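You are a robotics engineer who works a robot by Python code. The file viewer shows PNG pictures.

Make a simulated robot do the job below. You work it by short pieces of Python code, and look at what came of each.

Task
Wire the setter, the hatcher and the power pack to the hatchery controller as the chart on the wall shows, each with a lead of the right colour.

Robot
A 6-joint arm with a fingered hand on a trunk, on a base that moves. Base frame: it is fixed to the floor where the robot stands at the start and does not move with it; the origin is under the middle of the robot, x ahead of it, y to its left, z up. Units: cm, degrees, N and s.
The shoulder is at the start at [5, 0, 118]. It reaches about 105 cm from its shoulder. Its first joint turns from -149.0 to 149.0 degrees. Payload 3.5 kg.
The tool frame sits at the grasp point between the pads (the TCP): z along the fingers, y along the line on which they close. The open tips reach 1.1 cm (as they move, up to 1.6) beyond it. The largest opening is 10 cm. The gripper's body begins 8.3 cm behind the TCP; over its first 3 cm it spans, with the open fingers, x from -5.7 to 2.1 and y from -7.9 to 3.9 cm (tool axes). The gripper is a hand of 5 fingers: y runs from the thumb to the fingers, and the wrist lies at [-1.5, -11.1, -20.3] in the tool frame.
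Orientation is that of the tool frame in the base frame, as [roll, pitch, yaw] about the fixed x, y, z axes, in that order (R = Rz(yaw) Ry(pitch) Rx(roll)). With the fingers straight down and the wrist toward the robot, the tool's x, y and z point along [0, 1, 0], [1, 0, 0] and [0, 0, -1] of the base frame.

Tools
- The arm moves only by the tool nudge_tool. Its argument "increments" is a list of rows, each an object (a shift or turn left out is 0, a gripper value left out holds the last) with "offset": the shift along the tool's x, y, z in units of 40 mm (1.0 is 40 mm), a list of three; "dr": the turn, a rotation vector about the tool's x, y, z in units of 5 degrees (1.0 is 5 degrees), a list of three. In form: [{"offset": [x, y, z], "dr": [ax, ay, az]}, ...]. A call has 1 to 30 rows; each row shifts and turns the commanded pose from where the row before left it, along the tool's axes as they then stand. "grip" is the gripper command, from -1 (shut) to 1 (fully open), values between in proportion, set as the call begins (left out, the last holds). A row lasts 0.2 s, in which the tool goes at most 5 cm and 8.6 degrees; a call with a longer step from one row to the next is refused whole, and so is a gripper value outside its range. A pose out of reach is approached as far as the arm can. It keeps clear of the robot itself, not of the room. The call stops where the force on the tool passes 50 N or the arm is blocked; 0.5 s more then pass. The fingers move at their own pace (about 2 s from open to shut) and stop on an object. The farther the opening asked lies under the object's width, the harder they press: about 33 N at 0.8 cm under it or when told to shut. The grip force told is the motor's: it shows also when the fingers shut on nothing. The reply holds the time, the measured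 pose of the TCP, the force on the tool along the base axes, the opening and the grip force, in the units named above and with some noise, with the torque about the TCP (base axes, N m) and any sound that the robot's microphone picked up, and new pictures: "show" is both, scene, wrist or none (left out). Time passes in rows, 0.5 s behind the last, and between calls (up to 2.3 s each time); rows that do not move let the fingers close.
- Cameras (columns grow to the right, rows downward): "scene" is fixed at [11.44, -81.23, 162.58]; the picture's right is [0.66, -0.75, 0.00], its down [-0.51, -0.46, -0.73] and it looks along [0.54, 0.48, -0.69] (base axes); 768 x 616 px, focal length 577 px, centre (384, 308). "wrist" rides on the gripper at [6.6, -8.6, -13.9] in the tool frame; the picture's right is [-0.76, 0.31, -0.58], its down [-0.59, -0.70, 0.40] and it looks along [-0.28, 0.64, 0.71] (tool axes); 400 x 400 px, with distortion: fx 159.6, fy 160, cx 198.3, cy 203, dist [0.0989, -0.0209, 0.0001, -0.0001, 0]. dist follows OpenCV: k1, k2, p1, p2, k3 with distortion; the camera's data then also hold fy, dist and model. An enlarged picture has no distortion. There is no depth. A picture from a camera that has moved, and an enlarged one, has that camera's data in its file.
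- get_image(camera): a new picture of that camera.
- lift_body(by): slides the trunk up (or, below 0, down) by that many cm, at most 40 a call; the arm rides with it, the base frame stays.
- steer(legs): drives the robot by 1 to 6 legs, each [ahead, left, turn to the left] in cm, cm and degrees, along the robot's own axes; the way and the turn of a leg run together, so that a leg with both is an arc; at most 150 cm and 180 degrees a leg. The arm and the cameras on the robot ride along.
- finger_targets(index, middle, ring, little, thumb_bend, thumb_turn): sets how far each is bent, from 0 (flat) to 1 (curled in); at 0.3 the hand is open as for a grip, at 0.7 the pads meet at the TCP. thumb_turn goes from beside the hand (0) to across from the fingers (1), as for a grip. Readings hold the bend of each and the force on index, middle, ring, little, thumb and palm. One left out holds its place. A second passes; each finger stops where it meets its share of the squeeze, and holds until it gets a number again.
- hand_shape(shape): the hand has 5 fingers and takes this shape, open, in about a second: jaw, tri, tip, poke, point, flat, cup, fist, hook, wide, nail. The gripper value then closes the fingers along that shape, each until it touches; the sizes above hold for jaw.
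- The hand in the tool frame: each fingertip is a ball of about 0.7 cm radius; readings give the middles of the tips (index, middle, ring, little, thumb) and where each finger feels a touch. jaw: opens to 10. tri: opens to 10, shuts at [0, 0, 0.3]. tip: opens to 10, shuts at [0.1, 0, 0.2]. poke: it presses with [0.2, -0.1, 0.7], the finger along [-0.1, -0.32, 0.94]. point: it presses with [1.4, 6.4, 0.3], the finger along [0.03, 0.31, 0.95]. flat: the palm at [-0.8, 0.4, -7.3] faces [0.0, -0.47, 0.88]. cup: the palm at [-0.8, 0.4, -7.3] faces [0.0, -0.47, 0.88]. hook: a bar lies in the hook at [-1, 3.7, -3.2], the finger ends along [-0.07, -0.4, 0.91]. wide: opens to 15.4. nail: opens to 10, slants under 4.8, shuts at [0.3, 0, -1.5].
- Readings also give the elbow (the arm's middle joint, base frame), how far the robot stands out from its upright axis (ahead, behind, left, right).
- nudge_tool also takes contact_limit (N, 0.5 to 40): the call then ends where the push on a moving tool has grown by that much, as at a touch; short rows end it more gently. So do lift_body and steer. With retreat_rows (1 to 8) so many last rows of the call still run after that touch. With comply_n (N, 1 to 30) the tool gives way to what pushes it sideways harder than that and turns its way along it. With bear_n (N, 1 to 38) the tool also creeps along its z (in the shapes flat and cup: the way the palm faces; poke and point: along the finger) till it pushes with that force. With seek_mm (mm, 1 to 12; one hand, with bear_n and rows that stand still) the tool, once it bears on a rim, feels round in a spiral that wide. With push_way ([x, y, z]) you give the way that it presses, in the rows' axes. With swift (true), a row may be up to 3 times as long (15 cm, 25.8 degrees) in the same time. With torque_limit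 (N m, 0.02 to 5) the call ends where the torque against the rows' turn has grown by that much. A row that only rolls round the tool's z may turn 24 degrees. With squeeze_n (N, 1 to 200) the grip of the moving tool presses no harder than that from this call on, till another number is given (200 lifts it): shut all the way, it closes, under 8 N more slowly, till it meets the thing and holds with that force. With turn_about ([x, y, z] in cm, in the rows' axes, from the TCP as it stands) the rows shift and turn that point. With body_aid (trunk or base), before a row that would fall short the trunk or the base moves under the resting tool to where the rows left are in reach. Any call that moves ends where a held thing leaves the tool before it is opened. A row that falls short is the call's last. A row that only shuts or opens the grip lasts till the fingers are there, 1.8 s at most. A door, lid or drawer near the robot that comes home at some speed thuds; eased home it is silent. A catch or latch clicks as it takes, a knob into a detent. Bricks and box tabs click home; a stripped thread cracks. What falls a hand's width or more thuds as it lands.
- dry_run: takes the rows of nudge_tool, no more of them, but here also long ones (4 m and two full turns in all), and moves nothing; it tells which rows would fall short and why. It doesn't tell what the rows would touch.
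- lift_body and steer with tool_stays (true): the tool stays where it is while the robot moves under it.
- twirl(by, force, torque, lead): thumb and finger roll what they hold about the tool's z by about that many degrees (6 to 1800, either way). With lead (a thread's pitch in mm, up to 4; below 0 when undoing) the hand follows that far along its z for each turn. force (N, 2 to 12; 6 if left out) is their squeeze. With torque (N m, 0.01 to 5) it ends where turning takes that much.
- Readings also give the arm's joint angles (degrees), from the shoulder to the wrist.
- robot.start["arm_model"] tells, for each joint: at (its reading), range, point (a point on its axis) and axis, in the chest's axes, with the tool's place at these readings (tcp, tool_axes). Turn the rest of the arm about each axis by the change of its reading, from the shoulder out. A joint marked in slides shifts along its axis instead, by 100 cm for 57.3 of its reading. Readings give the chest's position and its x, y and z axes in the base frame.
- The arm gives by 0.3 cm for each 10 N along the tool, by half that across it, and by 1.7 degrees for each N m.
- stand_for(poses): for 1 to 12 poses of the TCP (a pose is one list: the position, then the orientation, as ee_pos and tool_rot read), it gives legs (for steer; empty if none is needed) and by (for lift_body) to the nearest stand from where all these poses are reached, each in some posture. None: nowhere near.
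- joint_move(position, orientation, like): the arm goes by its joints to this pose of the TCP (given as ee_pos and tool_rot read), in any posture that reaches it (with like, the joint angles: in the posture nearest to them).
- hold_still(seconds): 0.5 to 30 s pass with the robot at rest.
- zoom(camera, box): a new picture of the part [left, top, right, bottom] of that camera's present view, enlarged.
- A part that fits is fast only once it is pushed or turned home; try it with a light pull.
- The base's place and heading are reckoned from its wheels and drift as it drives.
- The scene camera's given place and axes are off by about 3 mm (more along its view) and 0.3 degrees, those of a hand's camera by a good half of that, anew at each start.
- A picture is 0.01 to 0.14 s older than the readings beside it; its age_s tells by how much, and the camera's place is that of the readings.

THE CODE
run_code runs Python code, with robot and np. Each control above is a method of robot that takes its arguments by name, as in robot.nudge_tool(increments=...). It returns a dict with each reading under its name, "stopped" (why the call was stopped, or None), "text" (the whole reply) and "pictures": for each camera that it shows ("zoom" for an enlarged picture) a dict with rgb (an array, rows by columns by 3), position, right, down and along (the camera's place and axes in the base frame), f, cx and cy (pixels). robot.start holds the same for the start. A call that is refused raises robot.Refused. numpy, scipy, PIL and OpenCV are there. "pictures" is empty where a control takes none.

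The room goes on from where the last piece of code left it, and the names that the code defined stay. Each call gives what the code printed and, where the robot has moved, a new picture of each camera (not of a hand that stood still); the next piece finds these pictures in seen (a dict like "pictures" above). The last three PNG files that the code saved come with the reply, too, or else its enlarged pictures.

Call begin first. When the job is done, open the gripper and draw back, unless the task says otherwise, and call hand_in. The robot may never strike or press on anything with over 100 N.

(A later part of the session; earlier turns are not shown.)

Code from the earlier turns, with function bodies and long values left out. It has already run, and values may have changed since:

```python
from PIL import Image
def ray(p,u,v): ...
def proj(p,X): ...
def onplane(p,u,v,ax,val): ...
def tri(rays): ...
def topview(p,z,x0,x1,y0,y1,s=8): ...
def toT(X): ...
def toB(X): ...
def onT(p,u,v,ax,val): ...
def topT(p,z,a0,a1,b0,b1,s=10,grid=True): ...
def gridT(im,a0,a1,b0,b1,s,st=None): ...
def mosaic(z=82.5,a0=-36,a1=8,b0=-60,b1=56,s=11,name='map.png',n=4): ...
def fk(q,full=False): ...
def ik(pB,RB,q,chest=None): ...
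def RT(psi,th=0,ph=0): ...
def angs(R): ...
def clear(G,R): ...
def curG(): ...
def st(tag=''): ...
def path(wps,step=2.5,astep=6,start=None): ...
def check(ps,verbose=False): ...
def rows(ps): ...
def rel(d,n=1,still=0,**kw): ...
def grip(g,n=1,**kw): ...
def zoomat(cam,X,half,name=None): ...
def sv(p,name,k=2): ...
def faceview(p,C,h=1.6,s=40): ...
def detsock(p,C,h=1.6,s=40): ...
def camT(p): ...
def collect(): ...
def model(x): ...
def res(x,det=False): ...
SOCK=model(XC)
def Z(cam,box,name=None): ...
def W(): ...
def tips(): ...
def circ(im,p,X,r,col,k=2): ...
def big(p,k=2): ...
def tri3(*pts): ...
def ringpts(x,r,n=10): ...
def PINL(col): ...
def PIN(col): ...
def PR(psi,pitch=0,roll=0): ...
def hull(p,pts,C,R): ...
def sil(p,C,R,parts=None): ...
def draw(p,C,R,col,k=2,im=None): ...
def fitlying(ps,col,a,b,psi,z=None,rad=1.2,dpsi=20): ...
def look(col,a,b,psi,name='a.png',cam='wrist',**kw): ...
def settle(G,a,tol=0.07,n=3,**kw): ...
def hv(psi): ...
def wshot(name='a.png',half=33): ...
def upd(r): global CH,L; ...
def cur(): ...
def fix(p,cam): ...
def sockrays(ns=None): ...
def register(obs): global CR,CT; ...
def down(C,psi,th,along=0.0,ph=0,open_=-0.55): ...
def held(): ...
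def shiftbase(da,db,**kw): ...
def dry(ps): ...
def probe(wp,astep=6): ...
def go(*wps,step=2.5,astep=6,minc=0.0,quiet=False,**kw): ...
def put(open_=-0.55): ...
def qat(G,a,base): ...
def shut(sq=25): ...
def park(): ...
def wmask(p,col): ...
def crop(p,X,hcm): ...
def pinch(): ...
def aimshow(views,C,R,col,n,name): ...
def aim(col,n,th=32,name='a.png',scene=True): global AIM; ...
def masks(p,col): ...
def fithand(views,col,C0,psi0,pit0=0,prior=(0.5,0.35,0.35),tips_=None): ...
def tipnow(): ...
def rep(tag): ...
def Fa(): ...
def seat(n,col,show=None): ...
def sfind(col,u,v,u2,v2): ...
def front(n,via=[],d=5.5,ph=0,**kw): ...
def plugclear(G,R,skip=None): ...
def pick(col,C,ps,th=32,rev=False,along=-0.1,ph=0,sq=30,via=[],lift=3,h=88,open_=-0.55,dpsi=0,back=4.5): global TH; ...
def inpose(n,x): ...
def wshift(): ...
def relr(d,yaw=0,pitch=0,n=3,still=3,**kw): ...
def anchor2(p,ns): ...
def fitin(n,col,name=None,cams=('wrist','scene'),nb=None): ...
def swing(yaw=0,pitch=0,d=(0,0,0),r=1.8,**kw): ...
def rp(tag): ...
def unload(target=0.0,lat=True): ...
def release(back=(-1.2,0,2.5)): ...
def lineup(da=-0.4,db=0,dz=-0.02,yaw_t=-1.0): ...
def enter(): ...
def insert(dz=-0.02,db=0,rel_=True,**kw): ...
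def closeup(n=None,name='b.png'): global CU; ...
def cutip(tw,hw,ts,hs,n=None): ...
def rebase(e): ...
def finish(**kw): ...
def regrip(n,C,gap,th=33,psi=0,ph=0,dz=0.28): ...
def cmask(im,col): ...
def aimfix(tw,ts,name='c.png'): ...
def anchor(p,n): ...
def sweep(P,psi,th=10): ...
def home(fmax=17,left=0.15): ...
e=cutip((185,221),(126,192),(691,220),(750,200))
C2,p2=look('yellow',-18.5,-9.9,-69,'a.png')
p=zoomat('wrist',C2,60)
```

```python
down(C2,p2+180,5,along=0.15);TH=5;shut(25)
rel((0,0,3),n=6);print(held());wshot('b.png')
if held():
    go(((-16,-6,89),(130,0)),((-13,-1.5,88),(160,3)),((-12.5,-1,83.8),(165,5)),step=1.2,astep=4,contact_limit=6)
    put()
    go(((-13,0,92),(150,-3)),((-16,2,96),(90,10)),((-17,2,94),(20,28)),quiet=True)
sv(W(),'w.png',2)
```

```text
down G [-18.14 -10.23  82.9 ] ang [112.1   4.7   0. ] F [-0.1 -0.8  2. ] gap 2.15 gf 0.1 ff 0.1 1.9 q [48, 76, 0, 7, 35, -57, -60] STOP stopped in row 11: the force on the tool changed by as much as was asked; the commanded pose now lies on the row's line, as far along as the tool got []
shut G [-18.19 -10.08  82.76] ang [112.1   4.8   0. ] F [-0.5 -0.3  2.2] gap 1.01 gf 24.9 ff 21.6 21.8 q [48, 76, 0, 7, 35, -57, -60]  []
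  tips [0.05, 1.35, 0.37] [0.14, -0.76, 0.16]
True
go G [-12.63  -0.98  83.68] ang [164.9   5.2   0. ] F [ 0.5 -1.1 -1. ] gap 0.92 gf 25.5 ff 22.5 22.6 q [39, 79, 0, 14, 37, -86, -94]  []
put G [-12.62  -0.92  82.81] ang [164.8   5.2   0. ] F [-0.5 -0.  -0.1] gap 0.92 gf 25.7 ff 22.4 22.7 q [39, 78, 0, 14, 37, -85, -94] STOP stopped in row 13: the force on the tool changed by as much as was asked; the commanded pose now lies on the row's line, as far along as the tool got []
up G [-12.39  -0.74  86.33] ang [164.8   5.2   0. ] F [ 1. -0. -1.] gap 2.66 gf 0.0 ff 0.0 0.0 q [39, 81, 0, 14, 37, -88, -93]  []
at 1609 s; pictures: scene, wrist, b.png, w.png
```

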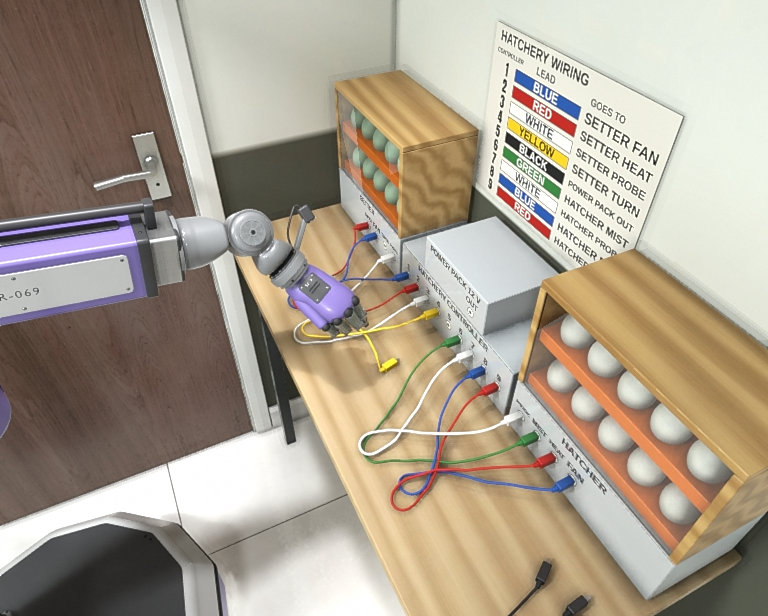

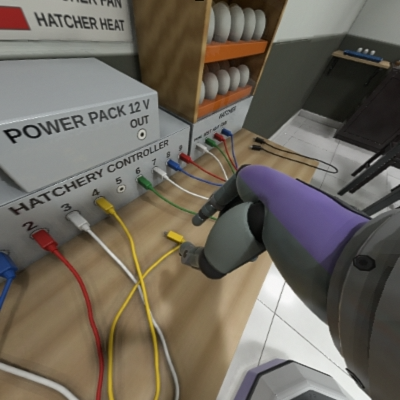

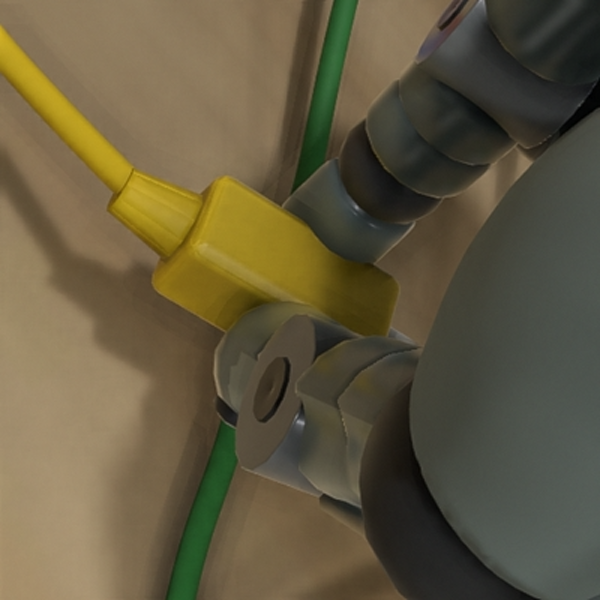

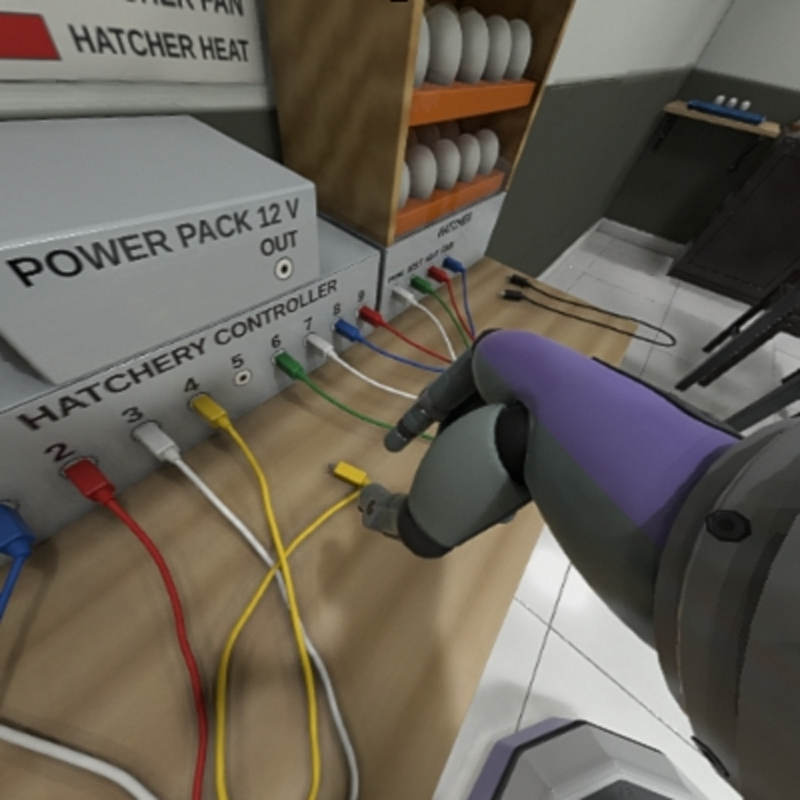

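```python
C,ps=sfind('yellow',389,364,398,360)
if pick('yellow',C,ps,lift=3):
    go(((-13,0,96),(0,TH)),((-14,6,108),(0,TH)),((-14,20,110),(0,TH)),step=1.5,contact_limit=8)
```

```text
look scene yellow [-12.51  -0.95  82.3 ] 14.3 fill 0.98
look wrist yellow [-12.33  -0.9   82.3 ] 13.9 fill 0.96
down G [-12.28  -1.    83.07] ang [14.1 32.  -0.1] F [ 0.2 -0.7  2.3] gap 2.03 gf 0.1 ff 0.0 2.2 q [23, 71, 0, 5, -46, -42, 114] STOP stopped in row 11: the force on the tool changed by as much as was asked; the commanded pose now lies on the row's line, as far along as the tool got []
shut G [-12.29  -1.01  82.95] ang [14.1 32.  -0.1] F [-0.2 -0.5  1.6] gap 0.85 gf 13.7 ff 13.6 14.5 q [23, 71, 0, 5, -46, -42, 114]  []
  tips [0.02, 1.28, 0.36] [0.15, -0.9, 0.16]
lift G [-12.42  -0.98  85.76] ang [14.1 32.  -0.1] F [0.2 0.8 1. ] gap 0.8 gf 13.4 ff 13.0 12.9 q [23, 74, 0, 5, -44, -44, 111]  []
held True
go G [-13.98  19.76 110.16] ang [-0.2 31.8  0. ] F [-0.3 -0.4 -0.2] gap 0.78 gf 13.1 ff 12.6 12.5 q [0, 98, 0, 7, -46, -87, 122]  []
at 1637 s; pictures: scene, wrist, a.png, b.png
```

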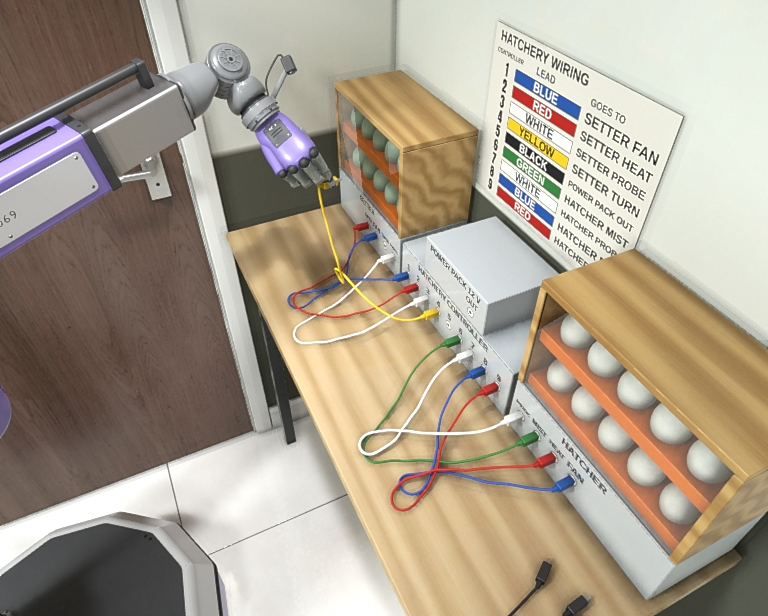

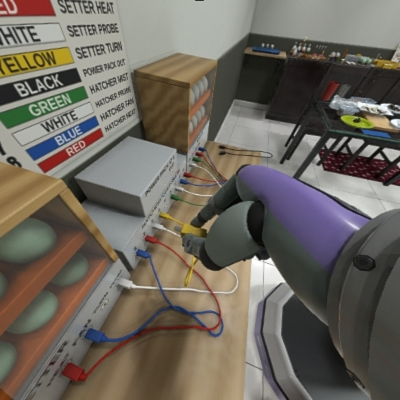

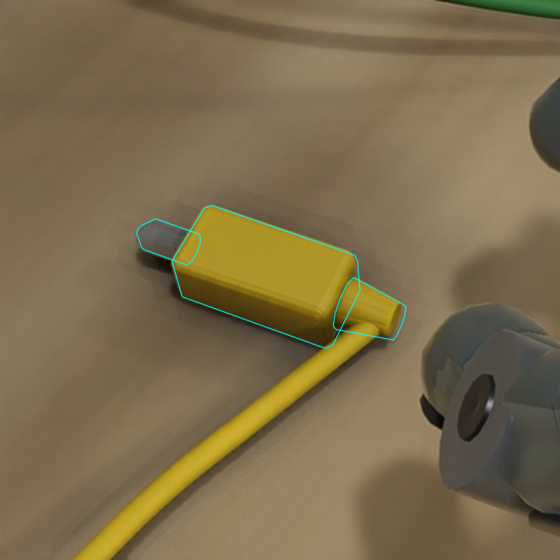

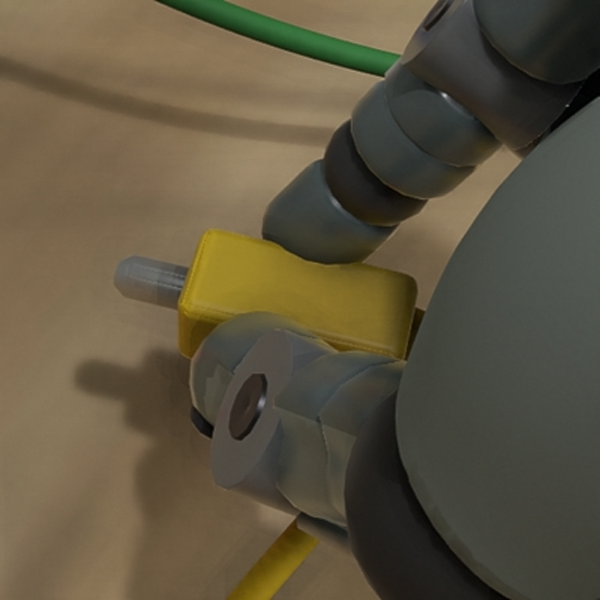

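```python
Z('scene',[290,170,450,340],'a.png')
go(((-18,28,112),(0,TH)),step=1.0,contact_limit=3)
Z('scene',[260,130,450,340],'b.png');print(held())
```

```text
go G [-17.88  28.13 112.02] ang [-0.2 32.   0.2] F [-0.2 -0.6  0.1] gap 0.79 gf 13.4 ff 12.6 12.3 q [-9, 100, 0, 7, -47, -95, 127]  []
True
at 1641 s; pictures: scene, wrist, a.png, b.png
```

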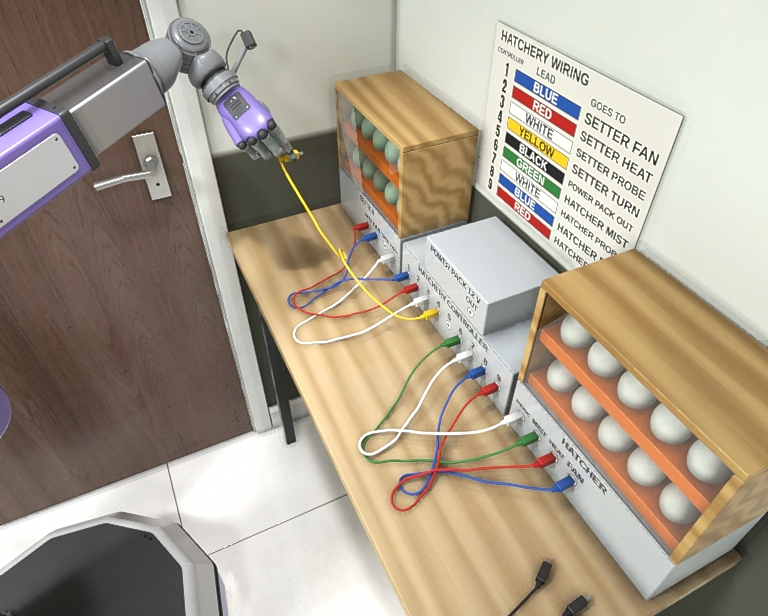

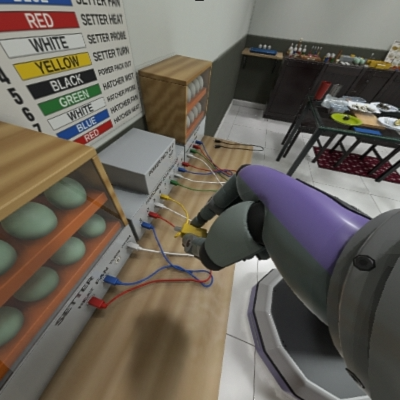

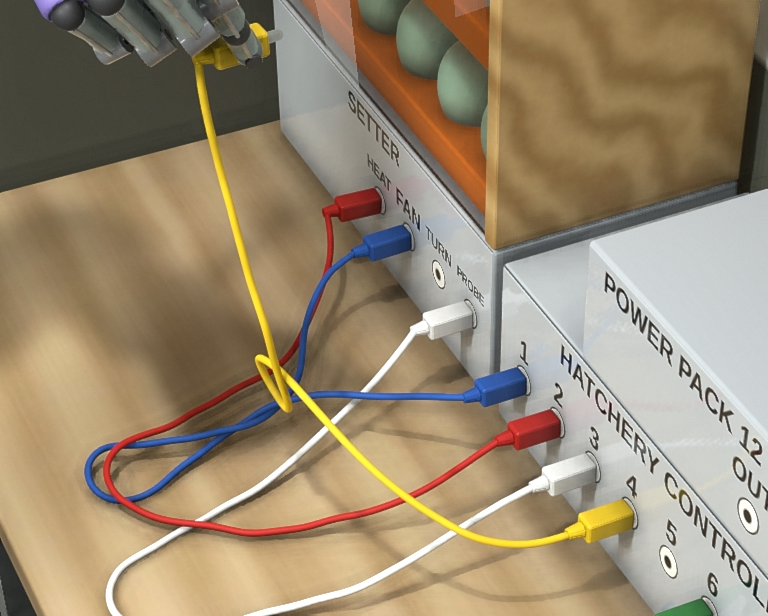

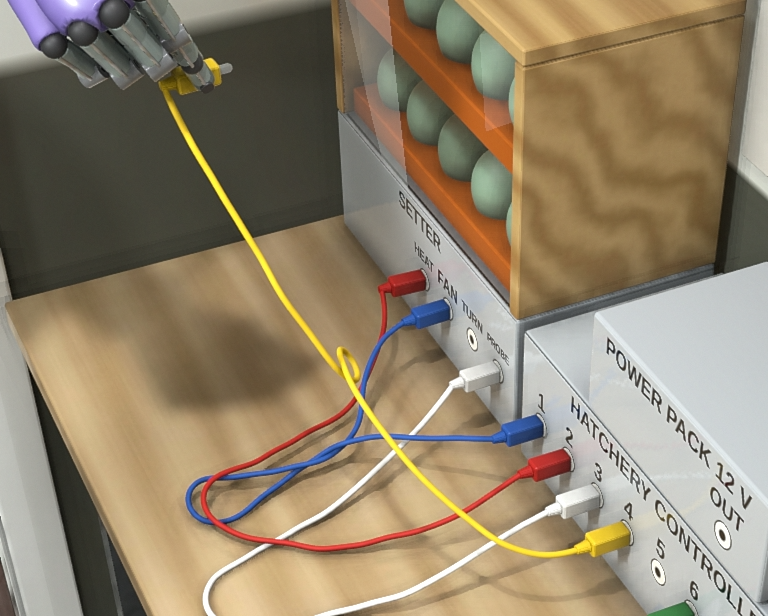

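```python
go(((-20,20,106),(0,TH)),((-22,20,96),(0,TH)),((-16,26,92),(0,TH)),step=1.2,contact_limit=6)
Z('scene',[260,190,450,360],'b.png');print(held())
print(plugclear(SOCK['sTURN']+[-1.4,0.1,0.7],RT(0,32,0)))
```

```text
go G [-16.05  25.87  92.13] ang [ 0.3 32.  -0.1] F [ 0.3  0.3 -0.5] gap 0.83 gf 13.9 ff 13.1 13.0 q [-6, 81, 0, 8, -48, -80, 138]  []
True
((0.9, 'sFAN', 15), (1.9, 'sFAN', 3, 4))
at 1654 s; pictures: scene, wrist, b.png
```

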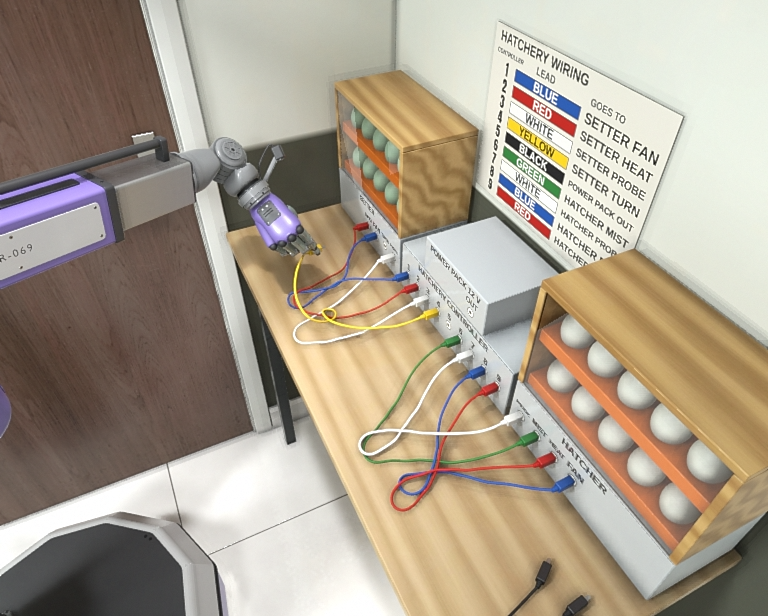

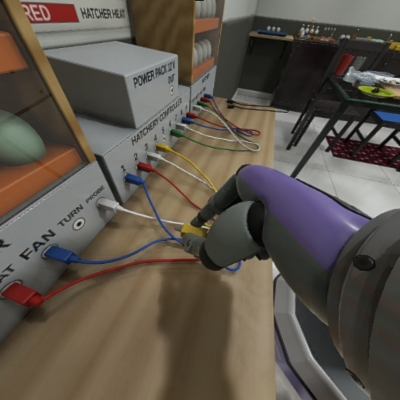

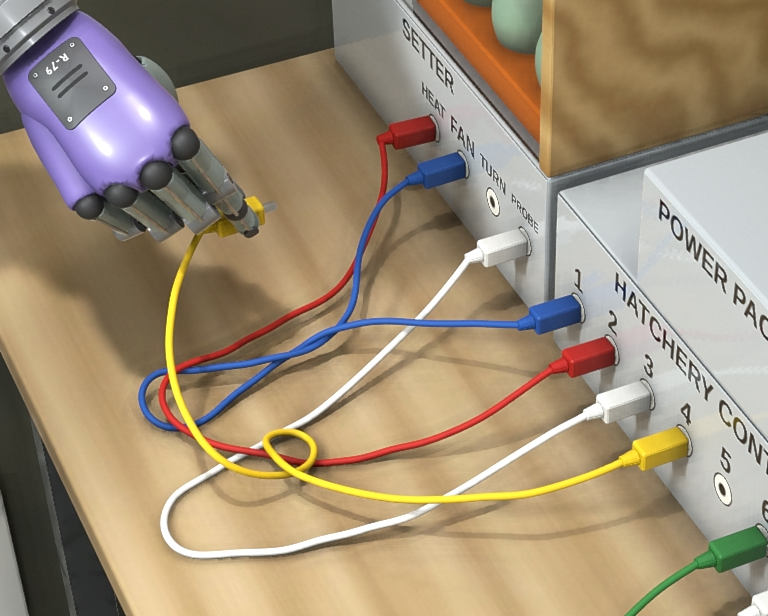

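```python
front('sTURN',via=[((-7,27,90.5),(0,TH))],d=5.3,contact_limit=6)
aim('yellow','sTURN',th=TH,name='a.png')
```

```text
go G [-5.49 27.05 87.19] ang [-0.3 32.1  0.4] F [-0.7  0.9 -0.4] gap 1.46 gf 13.2 ff 13.4 13.3 q [-3, 79, 0, 14, -48, -76, 139]  []
aim sTURN anchors [-0.27 -0.29  0.03] [-0.01  0.    0.  ] C-pinch [-0.46 -0.14 -0.68] ang [ 2.   0.4 -2.9] tip-sock [-3.32 -0.13  0.1 ]
at 1660 s; pictures: scene, wrist, a.png
```

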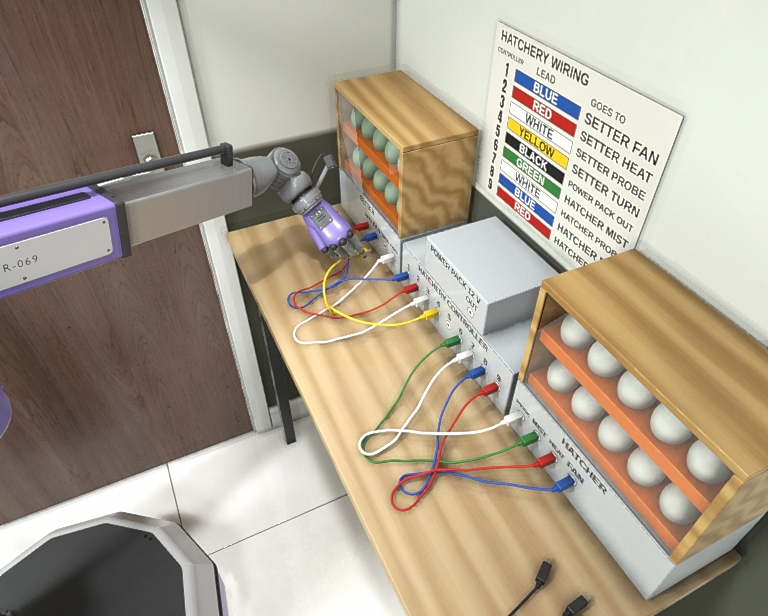

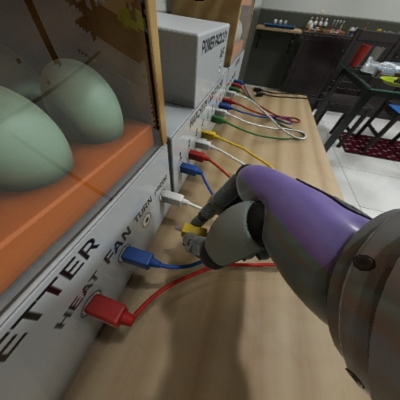

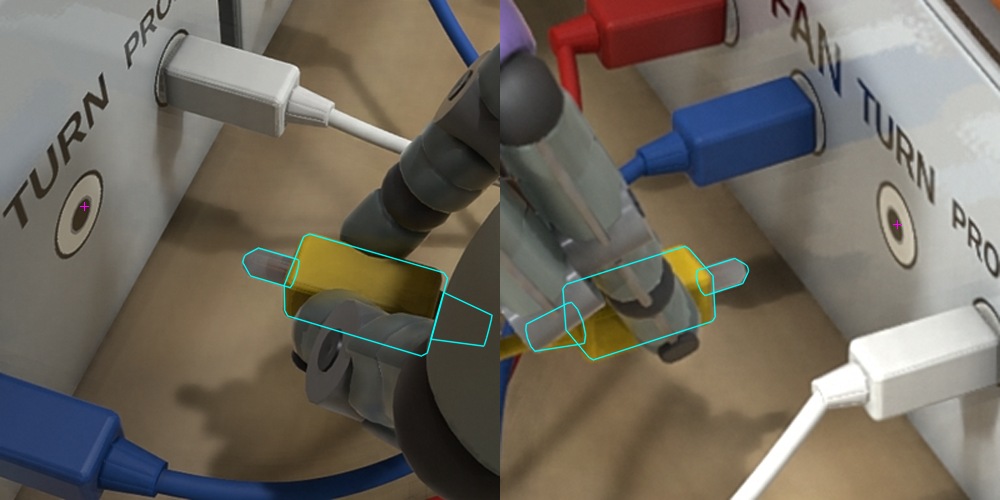

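```python
lineup(da=-0.6,yaw_t=1.0); st(); closeup(); G,a=curG(); print(clear(G+[1.7,0,0],RT(*a)))
```

```text
G [-2.8  27.42 86.84] ang [-1.3 32.   0.3] F [ 0.2 -0.2  0.1] gap 1.46 gf 12.9 ff 13.3 13.4 q [-2, 79, 0, 15, -48, -76, 139]  []
(np.float64(0.7), 'setter', 12)
at 1663 s; pictures: scene, wrist, b.png
```

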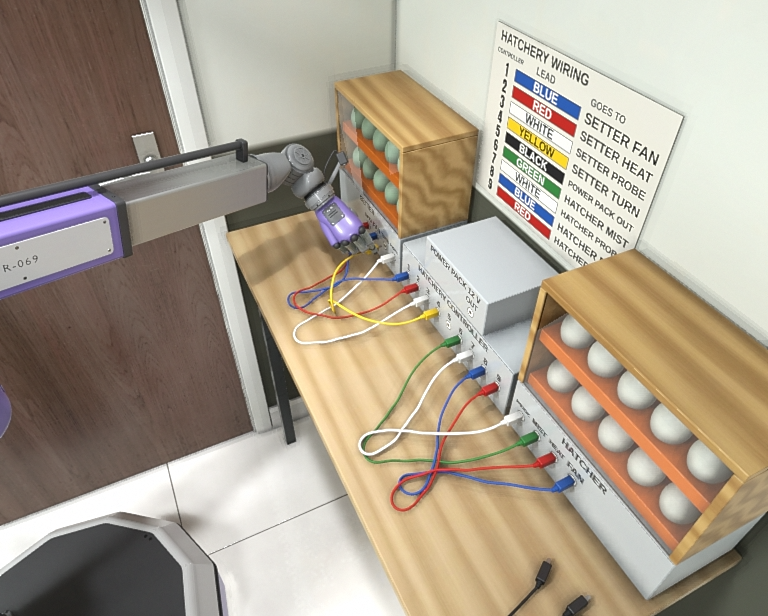

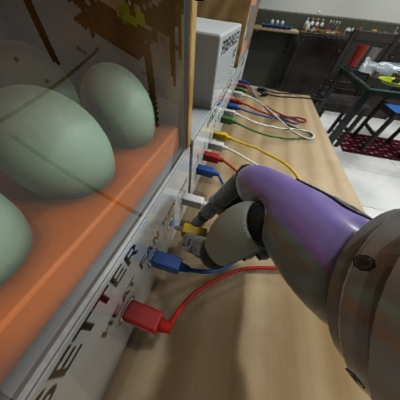

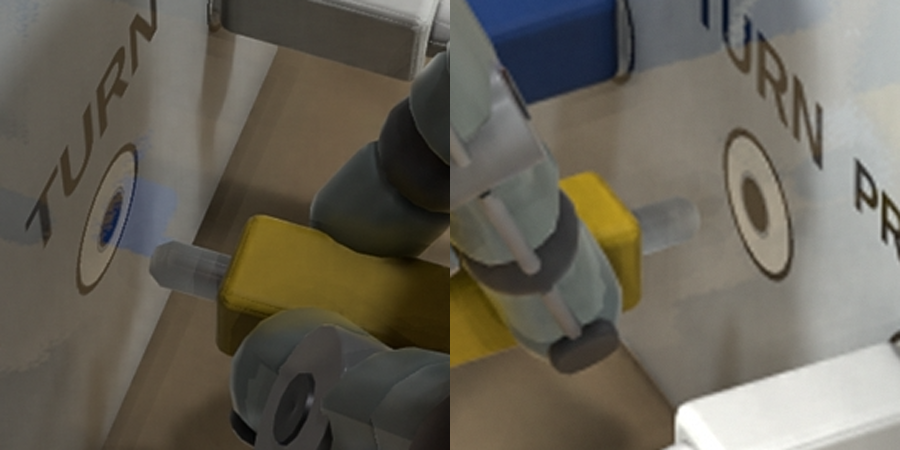

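```python
e=cutip((151,262),(112,219),(699,215),(757,204))
relr((-0.4-e[0],-e[1],-e[2]),n=2); rebase([-0.4,0,0]); enter()
relr((0.05,0.1,0),n=2)
for i in range(6):
    F=Fa();bias=0.05 if F[1]>-0.8 else (-0.03 if F[1]<-3 else 0)
    relr((0.2,bias,0),n=2);F=Fa();d=(tipnow()-SOCK['sTURN'])[0];print('d %.2f'%d,F.round(1),L['fingertips'][4][0]-L['fingertips'][0][0])
    if d>0.95 or F[0]<-14:break
closeup()
```

```text
tip [-0.59  0.29 -0.16] [0.01, 0.01]
enter tip [ 0.46 -0.07  0.21] F [-3.  -1.4 -0.1] ff 28.1 26.7 tips [0.1, 1.18, 0.3] [-0.07, -0.55, 0.05]  []
d 0.78 [-6.5 -3.1 -0.4] -0.22999999999999998
d 0.80 [-9.4 -3.   0.7] -0.43
d 0.94 [-10.1  -3.9   2. ] -0.44
d 1.12 [-11.2  -3.2   1.3] -0.48
at 1672 s; pictures: scene, wrist, b.png
```

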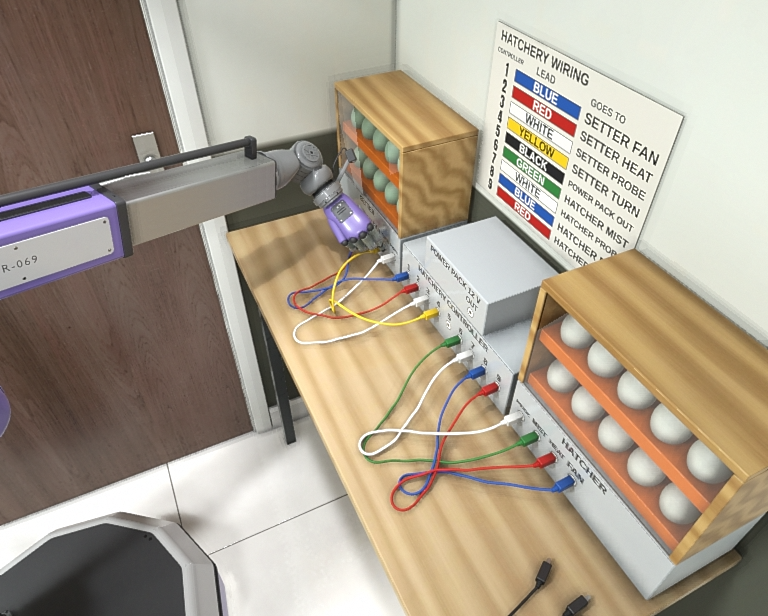

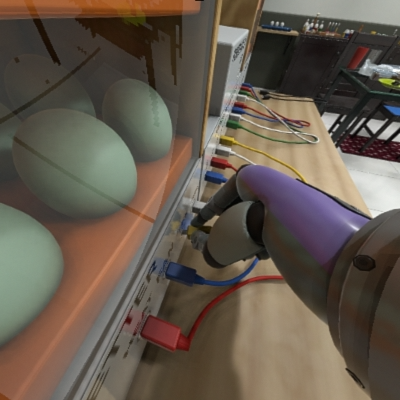

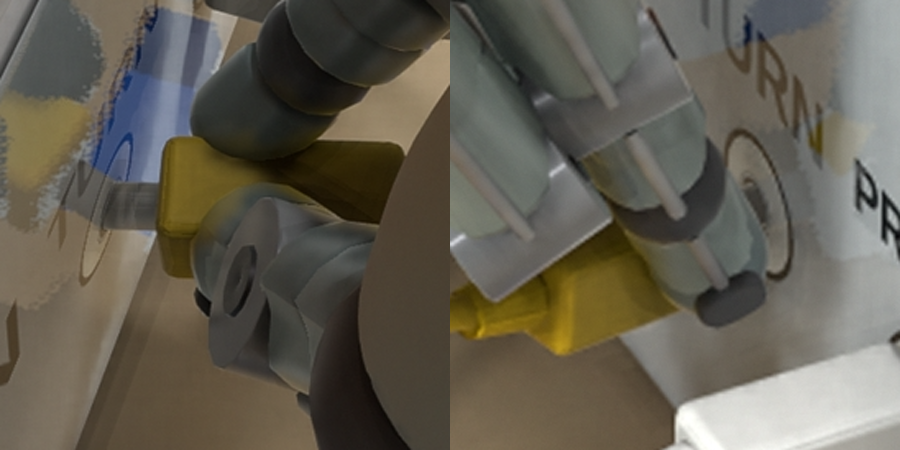

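```python
unload(-2.0);rp('eased');closeup()
```

```text
eased G-S [-1.2   0.05  0.97] F [-1.7 -1.  -1.8] M [-0.01 -0.   -0.07] ff 26.9 26.9 tips [0.13, 1.32, 0.39] [-0.46, -0.4, 0.01]
at 1678 s; pictures: scene, wrist, b.png
```

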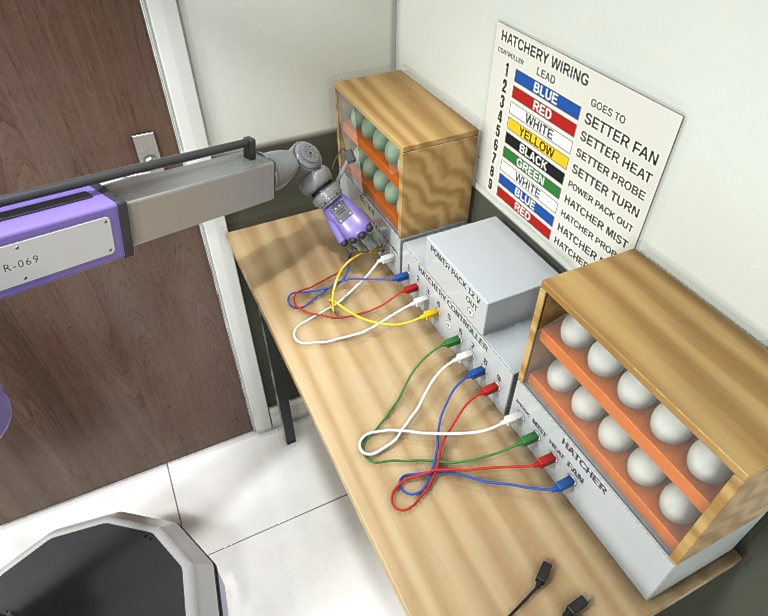

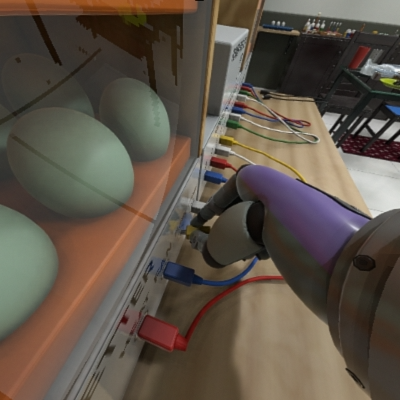

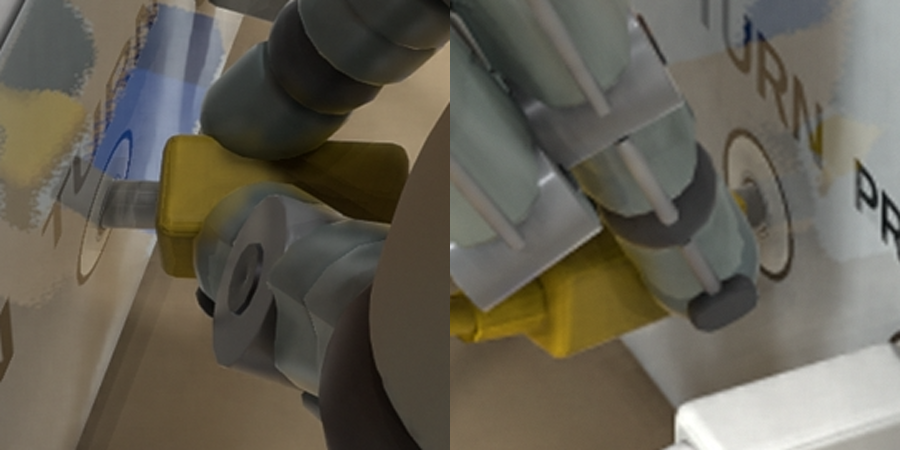

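```python
grip(-1,n=1,squeeze_n=16)
rel((-1.5,0,0),n=8);st('out');print(held(),L['fingertips'][0],L['fingertips'][4]);wshot('b.png')
if held():
    go(((-8,26,90.5),(0,32)),((-12,20,95),(0,32)),((-12,4,95),(0,30)),step=1.2,contact_limit=6)
    print(held());wshot('a.png')
```

```text
out G [-2.7  26.96 87.38] ang [-1.1 31.9  0.2] F [-0.1 -0.1  0.2] gap 0.13 gf 7.2 ff 8.5 8.5 q [-2, 79, 0, 15, -48, -76, 138]  []
True [0.14, 1.11, 0.21] [-0.24, -0.82, 0.32]
go G [-12.29   3.94  95.16] ang [ 0.1 29.9 -0.1] F [ 0.1  0.1 -0.3] gap 0.1 gf 7.4 ff 8.5 8.5 q [15, 84, 0, 6, -45, -68, 120]  []
True
at 1693 s; pictures: scene, wrist, b.png, a.png
```

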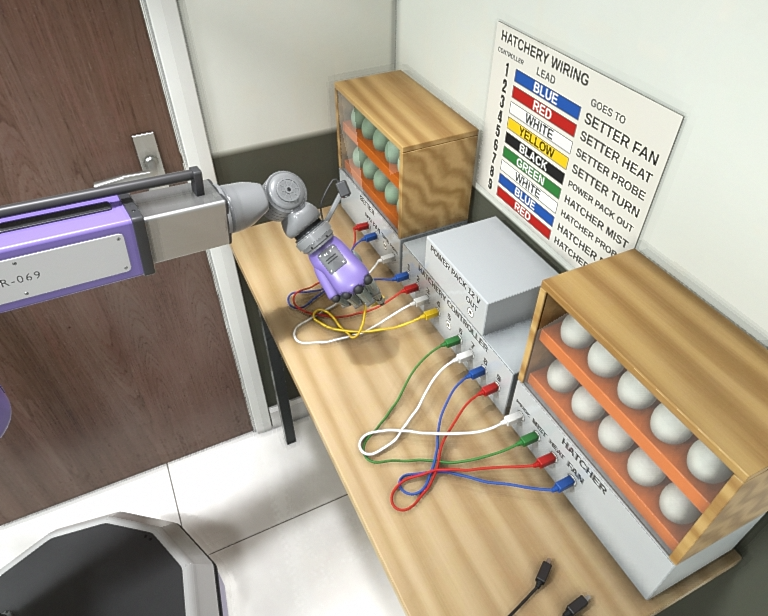

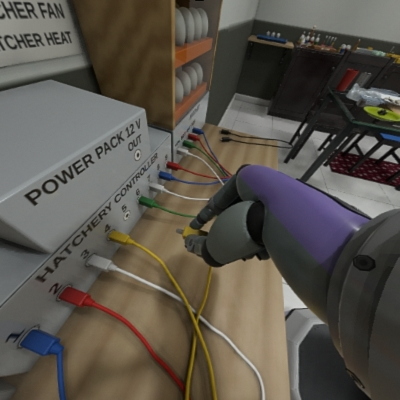

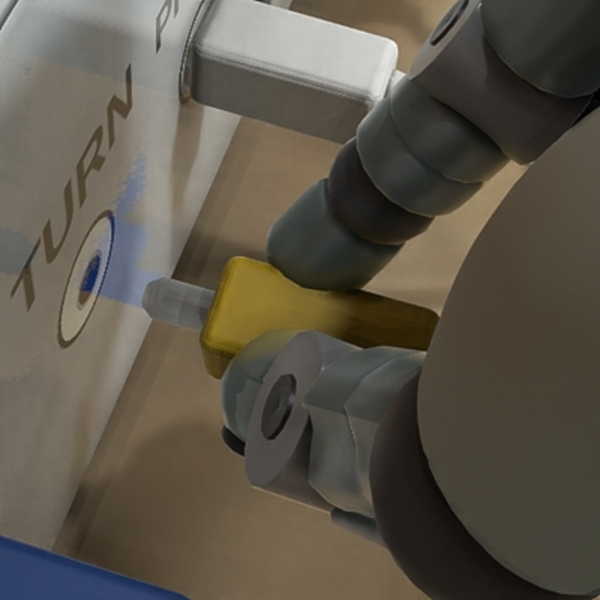

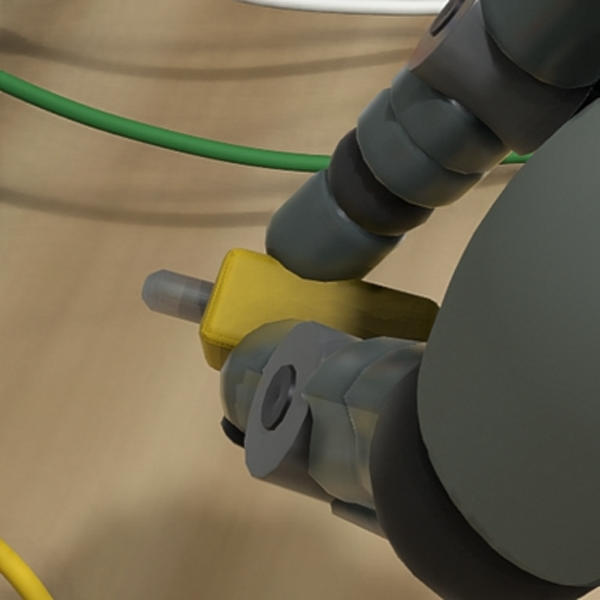

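```python
go(((-12,0,89),(5,28)),((-12,-1,84.2),(5,28)),step=1.0,contact_limit=5)
put()
go(((-16,1,90),(15,30)),quiet=True)
sv(W(),'w.png',2);Z('scene',[270,260,470,420],'b.png')
```

```text
go G [-11.98  -0.86  83.94] ang [ 4.7 28.2 -0.2] F [-0.  -0.2 -0.2] gap 0.15 gf 7.5 ff 8.5 8.4 q [21, 74, 0, 6, -46, -54, 119]  []
put G [-11.92  -0.76  83.24] ang [ 4.8 28.3 -0.2] F [0.6 0.2 1.9] gap 0.0 gf 12.2 ff 12.7 13.7 q [21, 73, 0, 7, -47, -54, 119] STOP stopped in row 11: the force on the tool changed by as much as was asked; the commanded pose now lies on the row's line, as far along as the tool got []
up G [-11.97  -0.78  86.82] ang [ 4.7 28.2 -0.2] F [0.3 0.2 0.1] gap 2.27 gf 0.1 ff 0.1 0.0 q [21, 76, 0, 6, -45, -56, 116]  []
at 1707 s; pictures: scene, wrist, w.png, b.png
```

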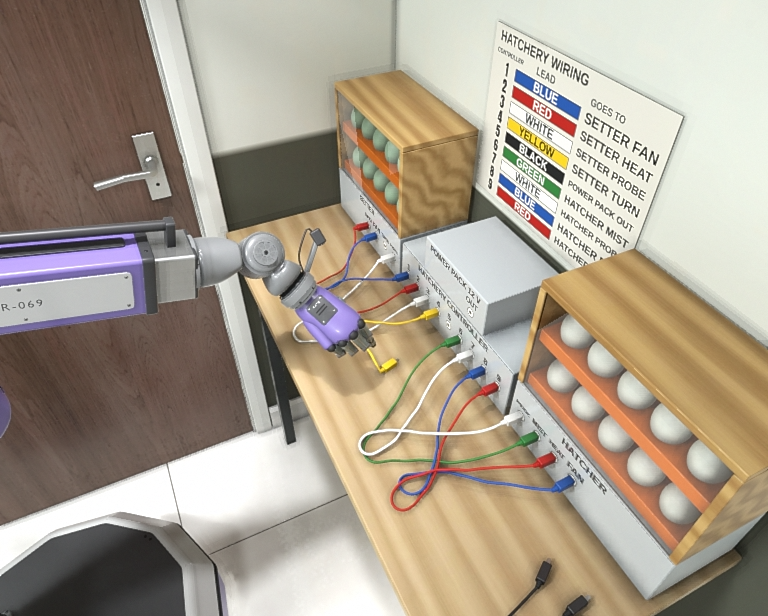

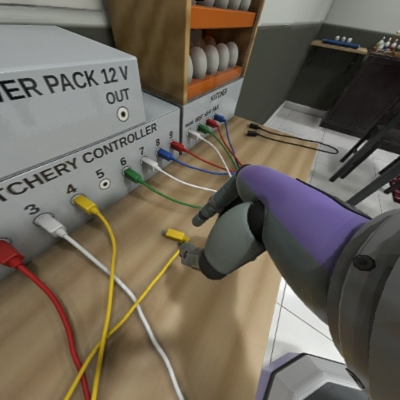

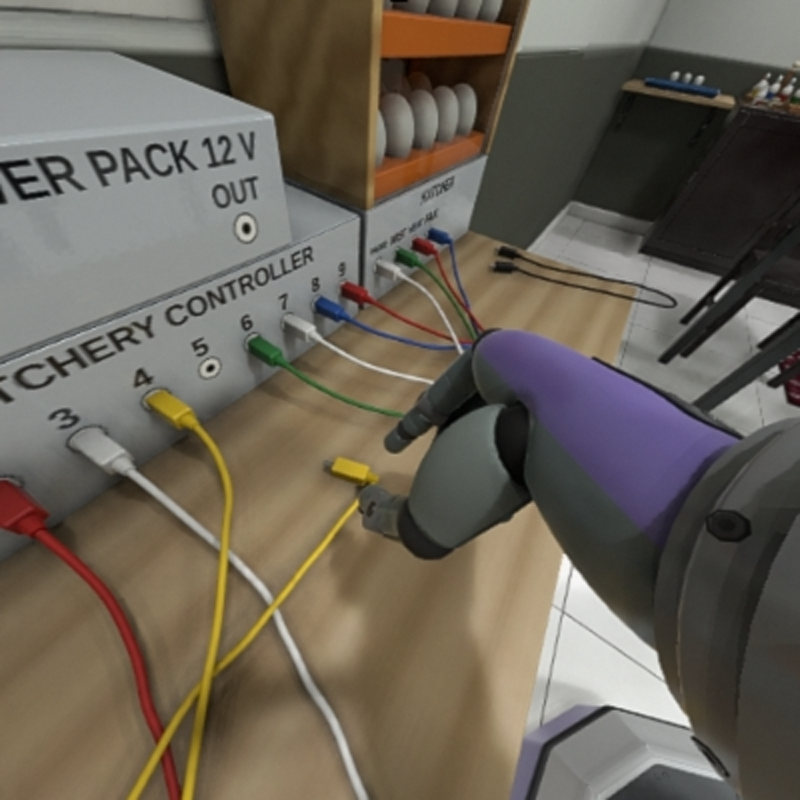

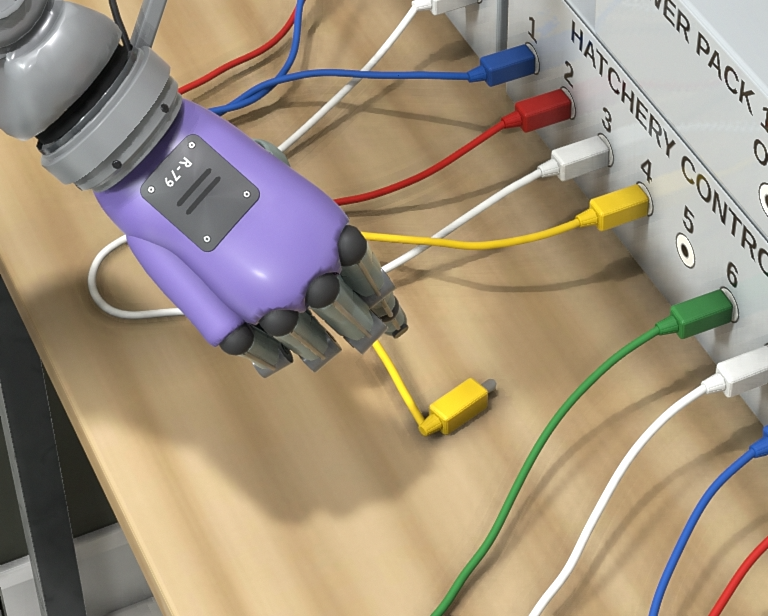

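```python
C,ps=sfind('yellow',389,365,398,360)
if pick('yellow',C,ps,lift=3,along=-0.3):
    go(((-15,2,94),(5,TH)),((-18,14,96),(0,TH)),((-16,25,93),(0,TH)),step=1.2,contact_limit=6)
    front('sTURN',via=[((-7,27,90.5),(0,TH))],d=5.5,contact_limit=6)
    aim('yellow','sTURN',th=TH,name='a.png');print(L['fingertips'][0],L['fingertips'][4])
```

```text
look scene yellow [-12.61  -1.02  82.3 ] 16.2 fill 0.98
look wrist yellow [-12.29  -0.88  82.3 ] 16.1 fill 0.95
down G [-12.49  -1.23  83.01] ang [16.4 32.4  0. ] F [ 0.1 -1.   3. ] gap 2.07 gf 0.0 ff 0.0 3.6 q [24, 71, 0, 5, -45, -39, 111] STOP stopped in row 11: the force on the tool changed by as much as was asked; the commanded pose now lies on the row's line, as far along as the tool got []
shut G [-12.3   -1.28  82.94] ang [16.5 32.4 -0.1] F [-0.2  0.8  2.2] gap 1.17 gf 13.9 ff 22.2 22.6 q [24, 71, 0, 5, -45, -39, 111]  []
  tips [0.35, 1.28, 0.21] [-0.09, -0.78, 0.26]
lift G [-12.15  -1.18  85.97] ang [16.4 32.4 -0.2] F [0.4 0.3 0.3] gap 0.64 gf 13.6 ff 12.8 12.7 q [24, 74, 0, 4, -43, -41, 108]  []
held True
go G [-16.25  24.78  92.82] ang [-0.2 32.4 -0.3] F [0.3 0.5 0.3] gap 0.64 gf 13.5 ff 12.3 12.3 q [-6, 82, 0, 7, -48, -80, 138]  []
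go G [-5.52 27.23 87.34] ang [ 0.2 32.3  0.1] F [-0.9 -0.  -0.2] gap 1.44 gf 13.7 ff 13.5 13.7 q [-3, 79, 0, 14, -49, -76, 139]  []
aim sTURN anchors [-0.22 -0.22  0.02] [-0.01  0.   -0.  ] C-pinch [-0.11  0.03 -0.62] ang [ 1.3 -0.9 -3. ] tip-sock [-3.06  0.16  0.24]
[0.1, 1.37, 0.2] [0.01, -0.78, 0.24]
at 1736 s; pictures: scene, wrist, b.png, a.png
```

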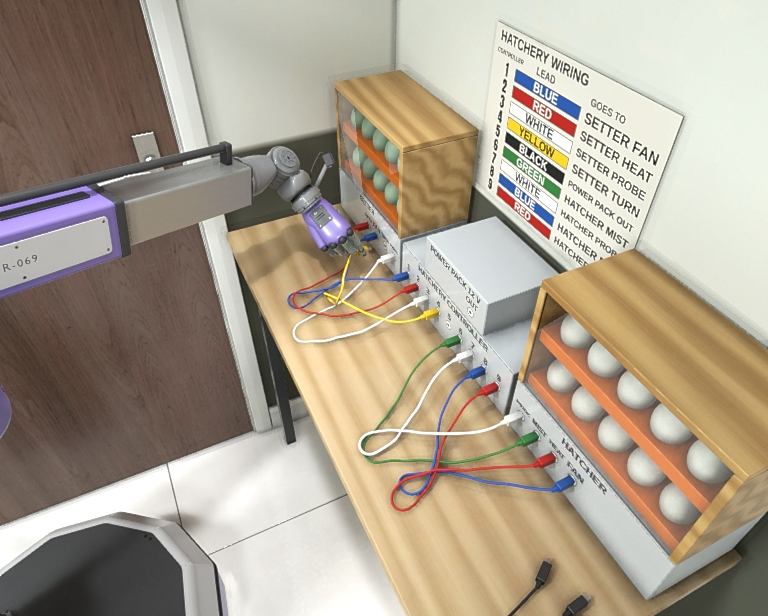

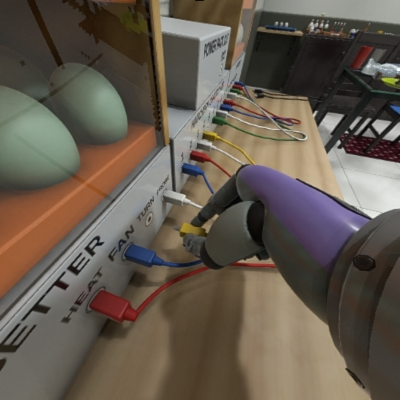

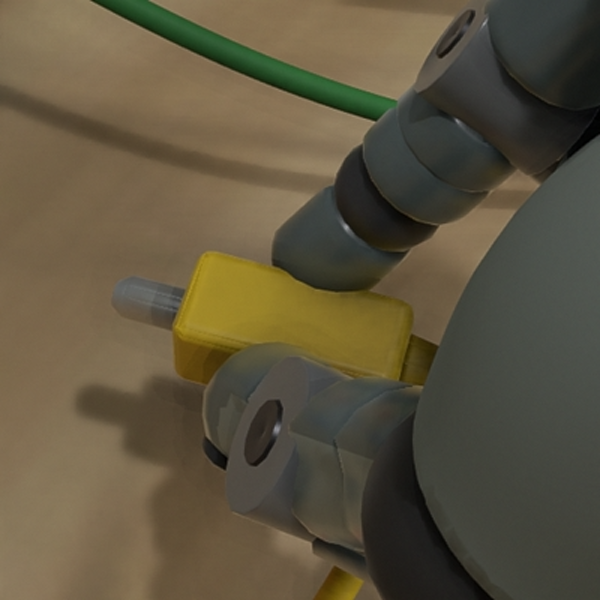

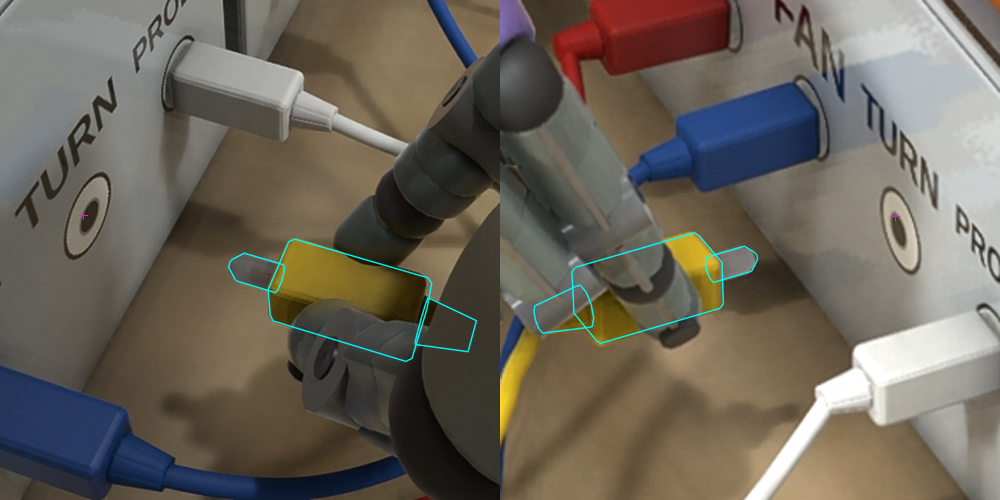

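```python
lineup(da=-0.6,yaw_t=-0.5); st(); closeup(); G,a=curG(); print(clear(G+[1.9,0,0],RT(*a)))
```

```text
G [-2.83 27.34 86.86] ang [-1.5 32.9  0.5] F [ 0.  -0.1  0. ] gap 1.44 gf 13.3 ff 13.6 13.6 q [-3, 79, 0, 15, -49, -76, 140]  []
(np.float64(0.7), 'setter', 12)
at 1740 s; pictures: scene, wrist, b.png
```

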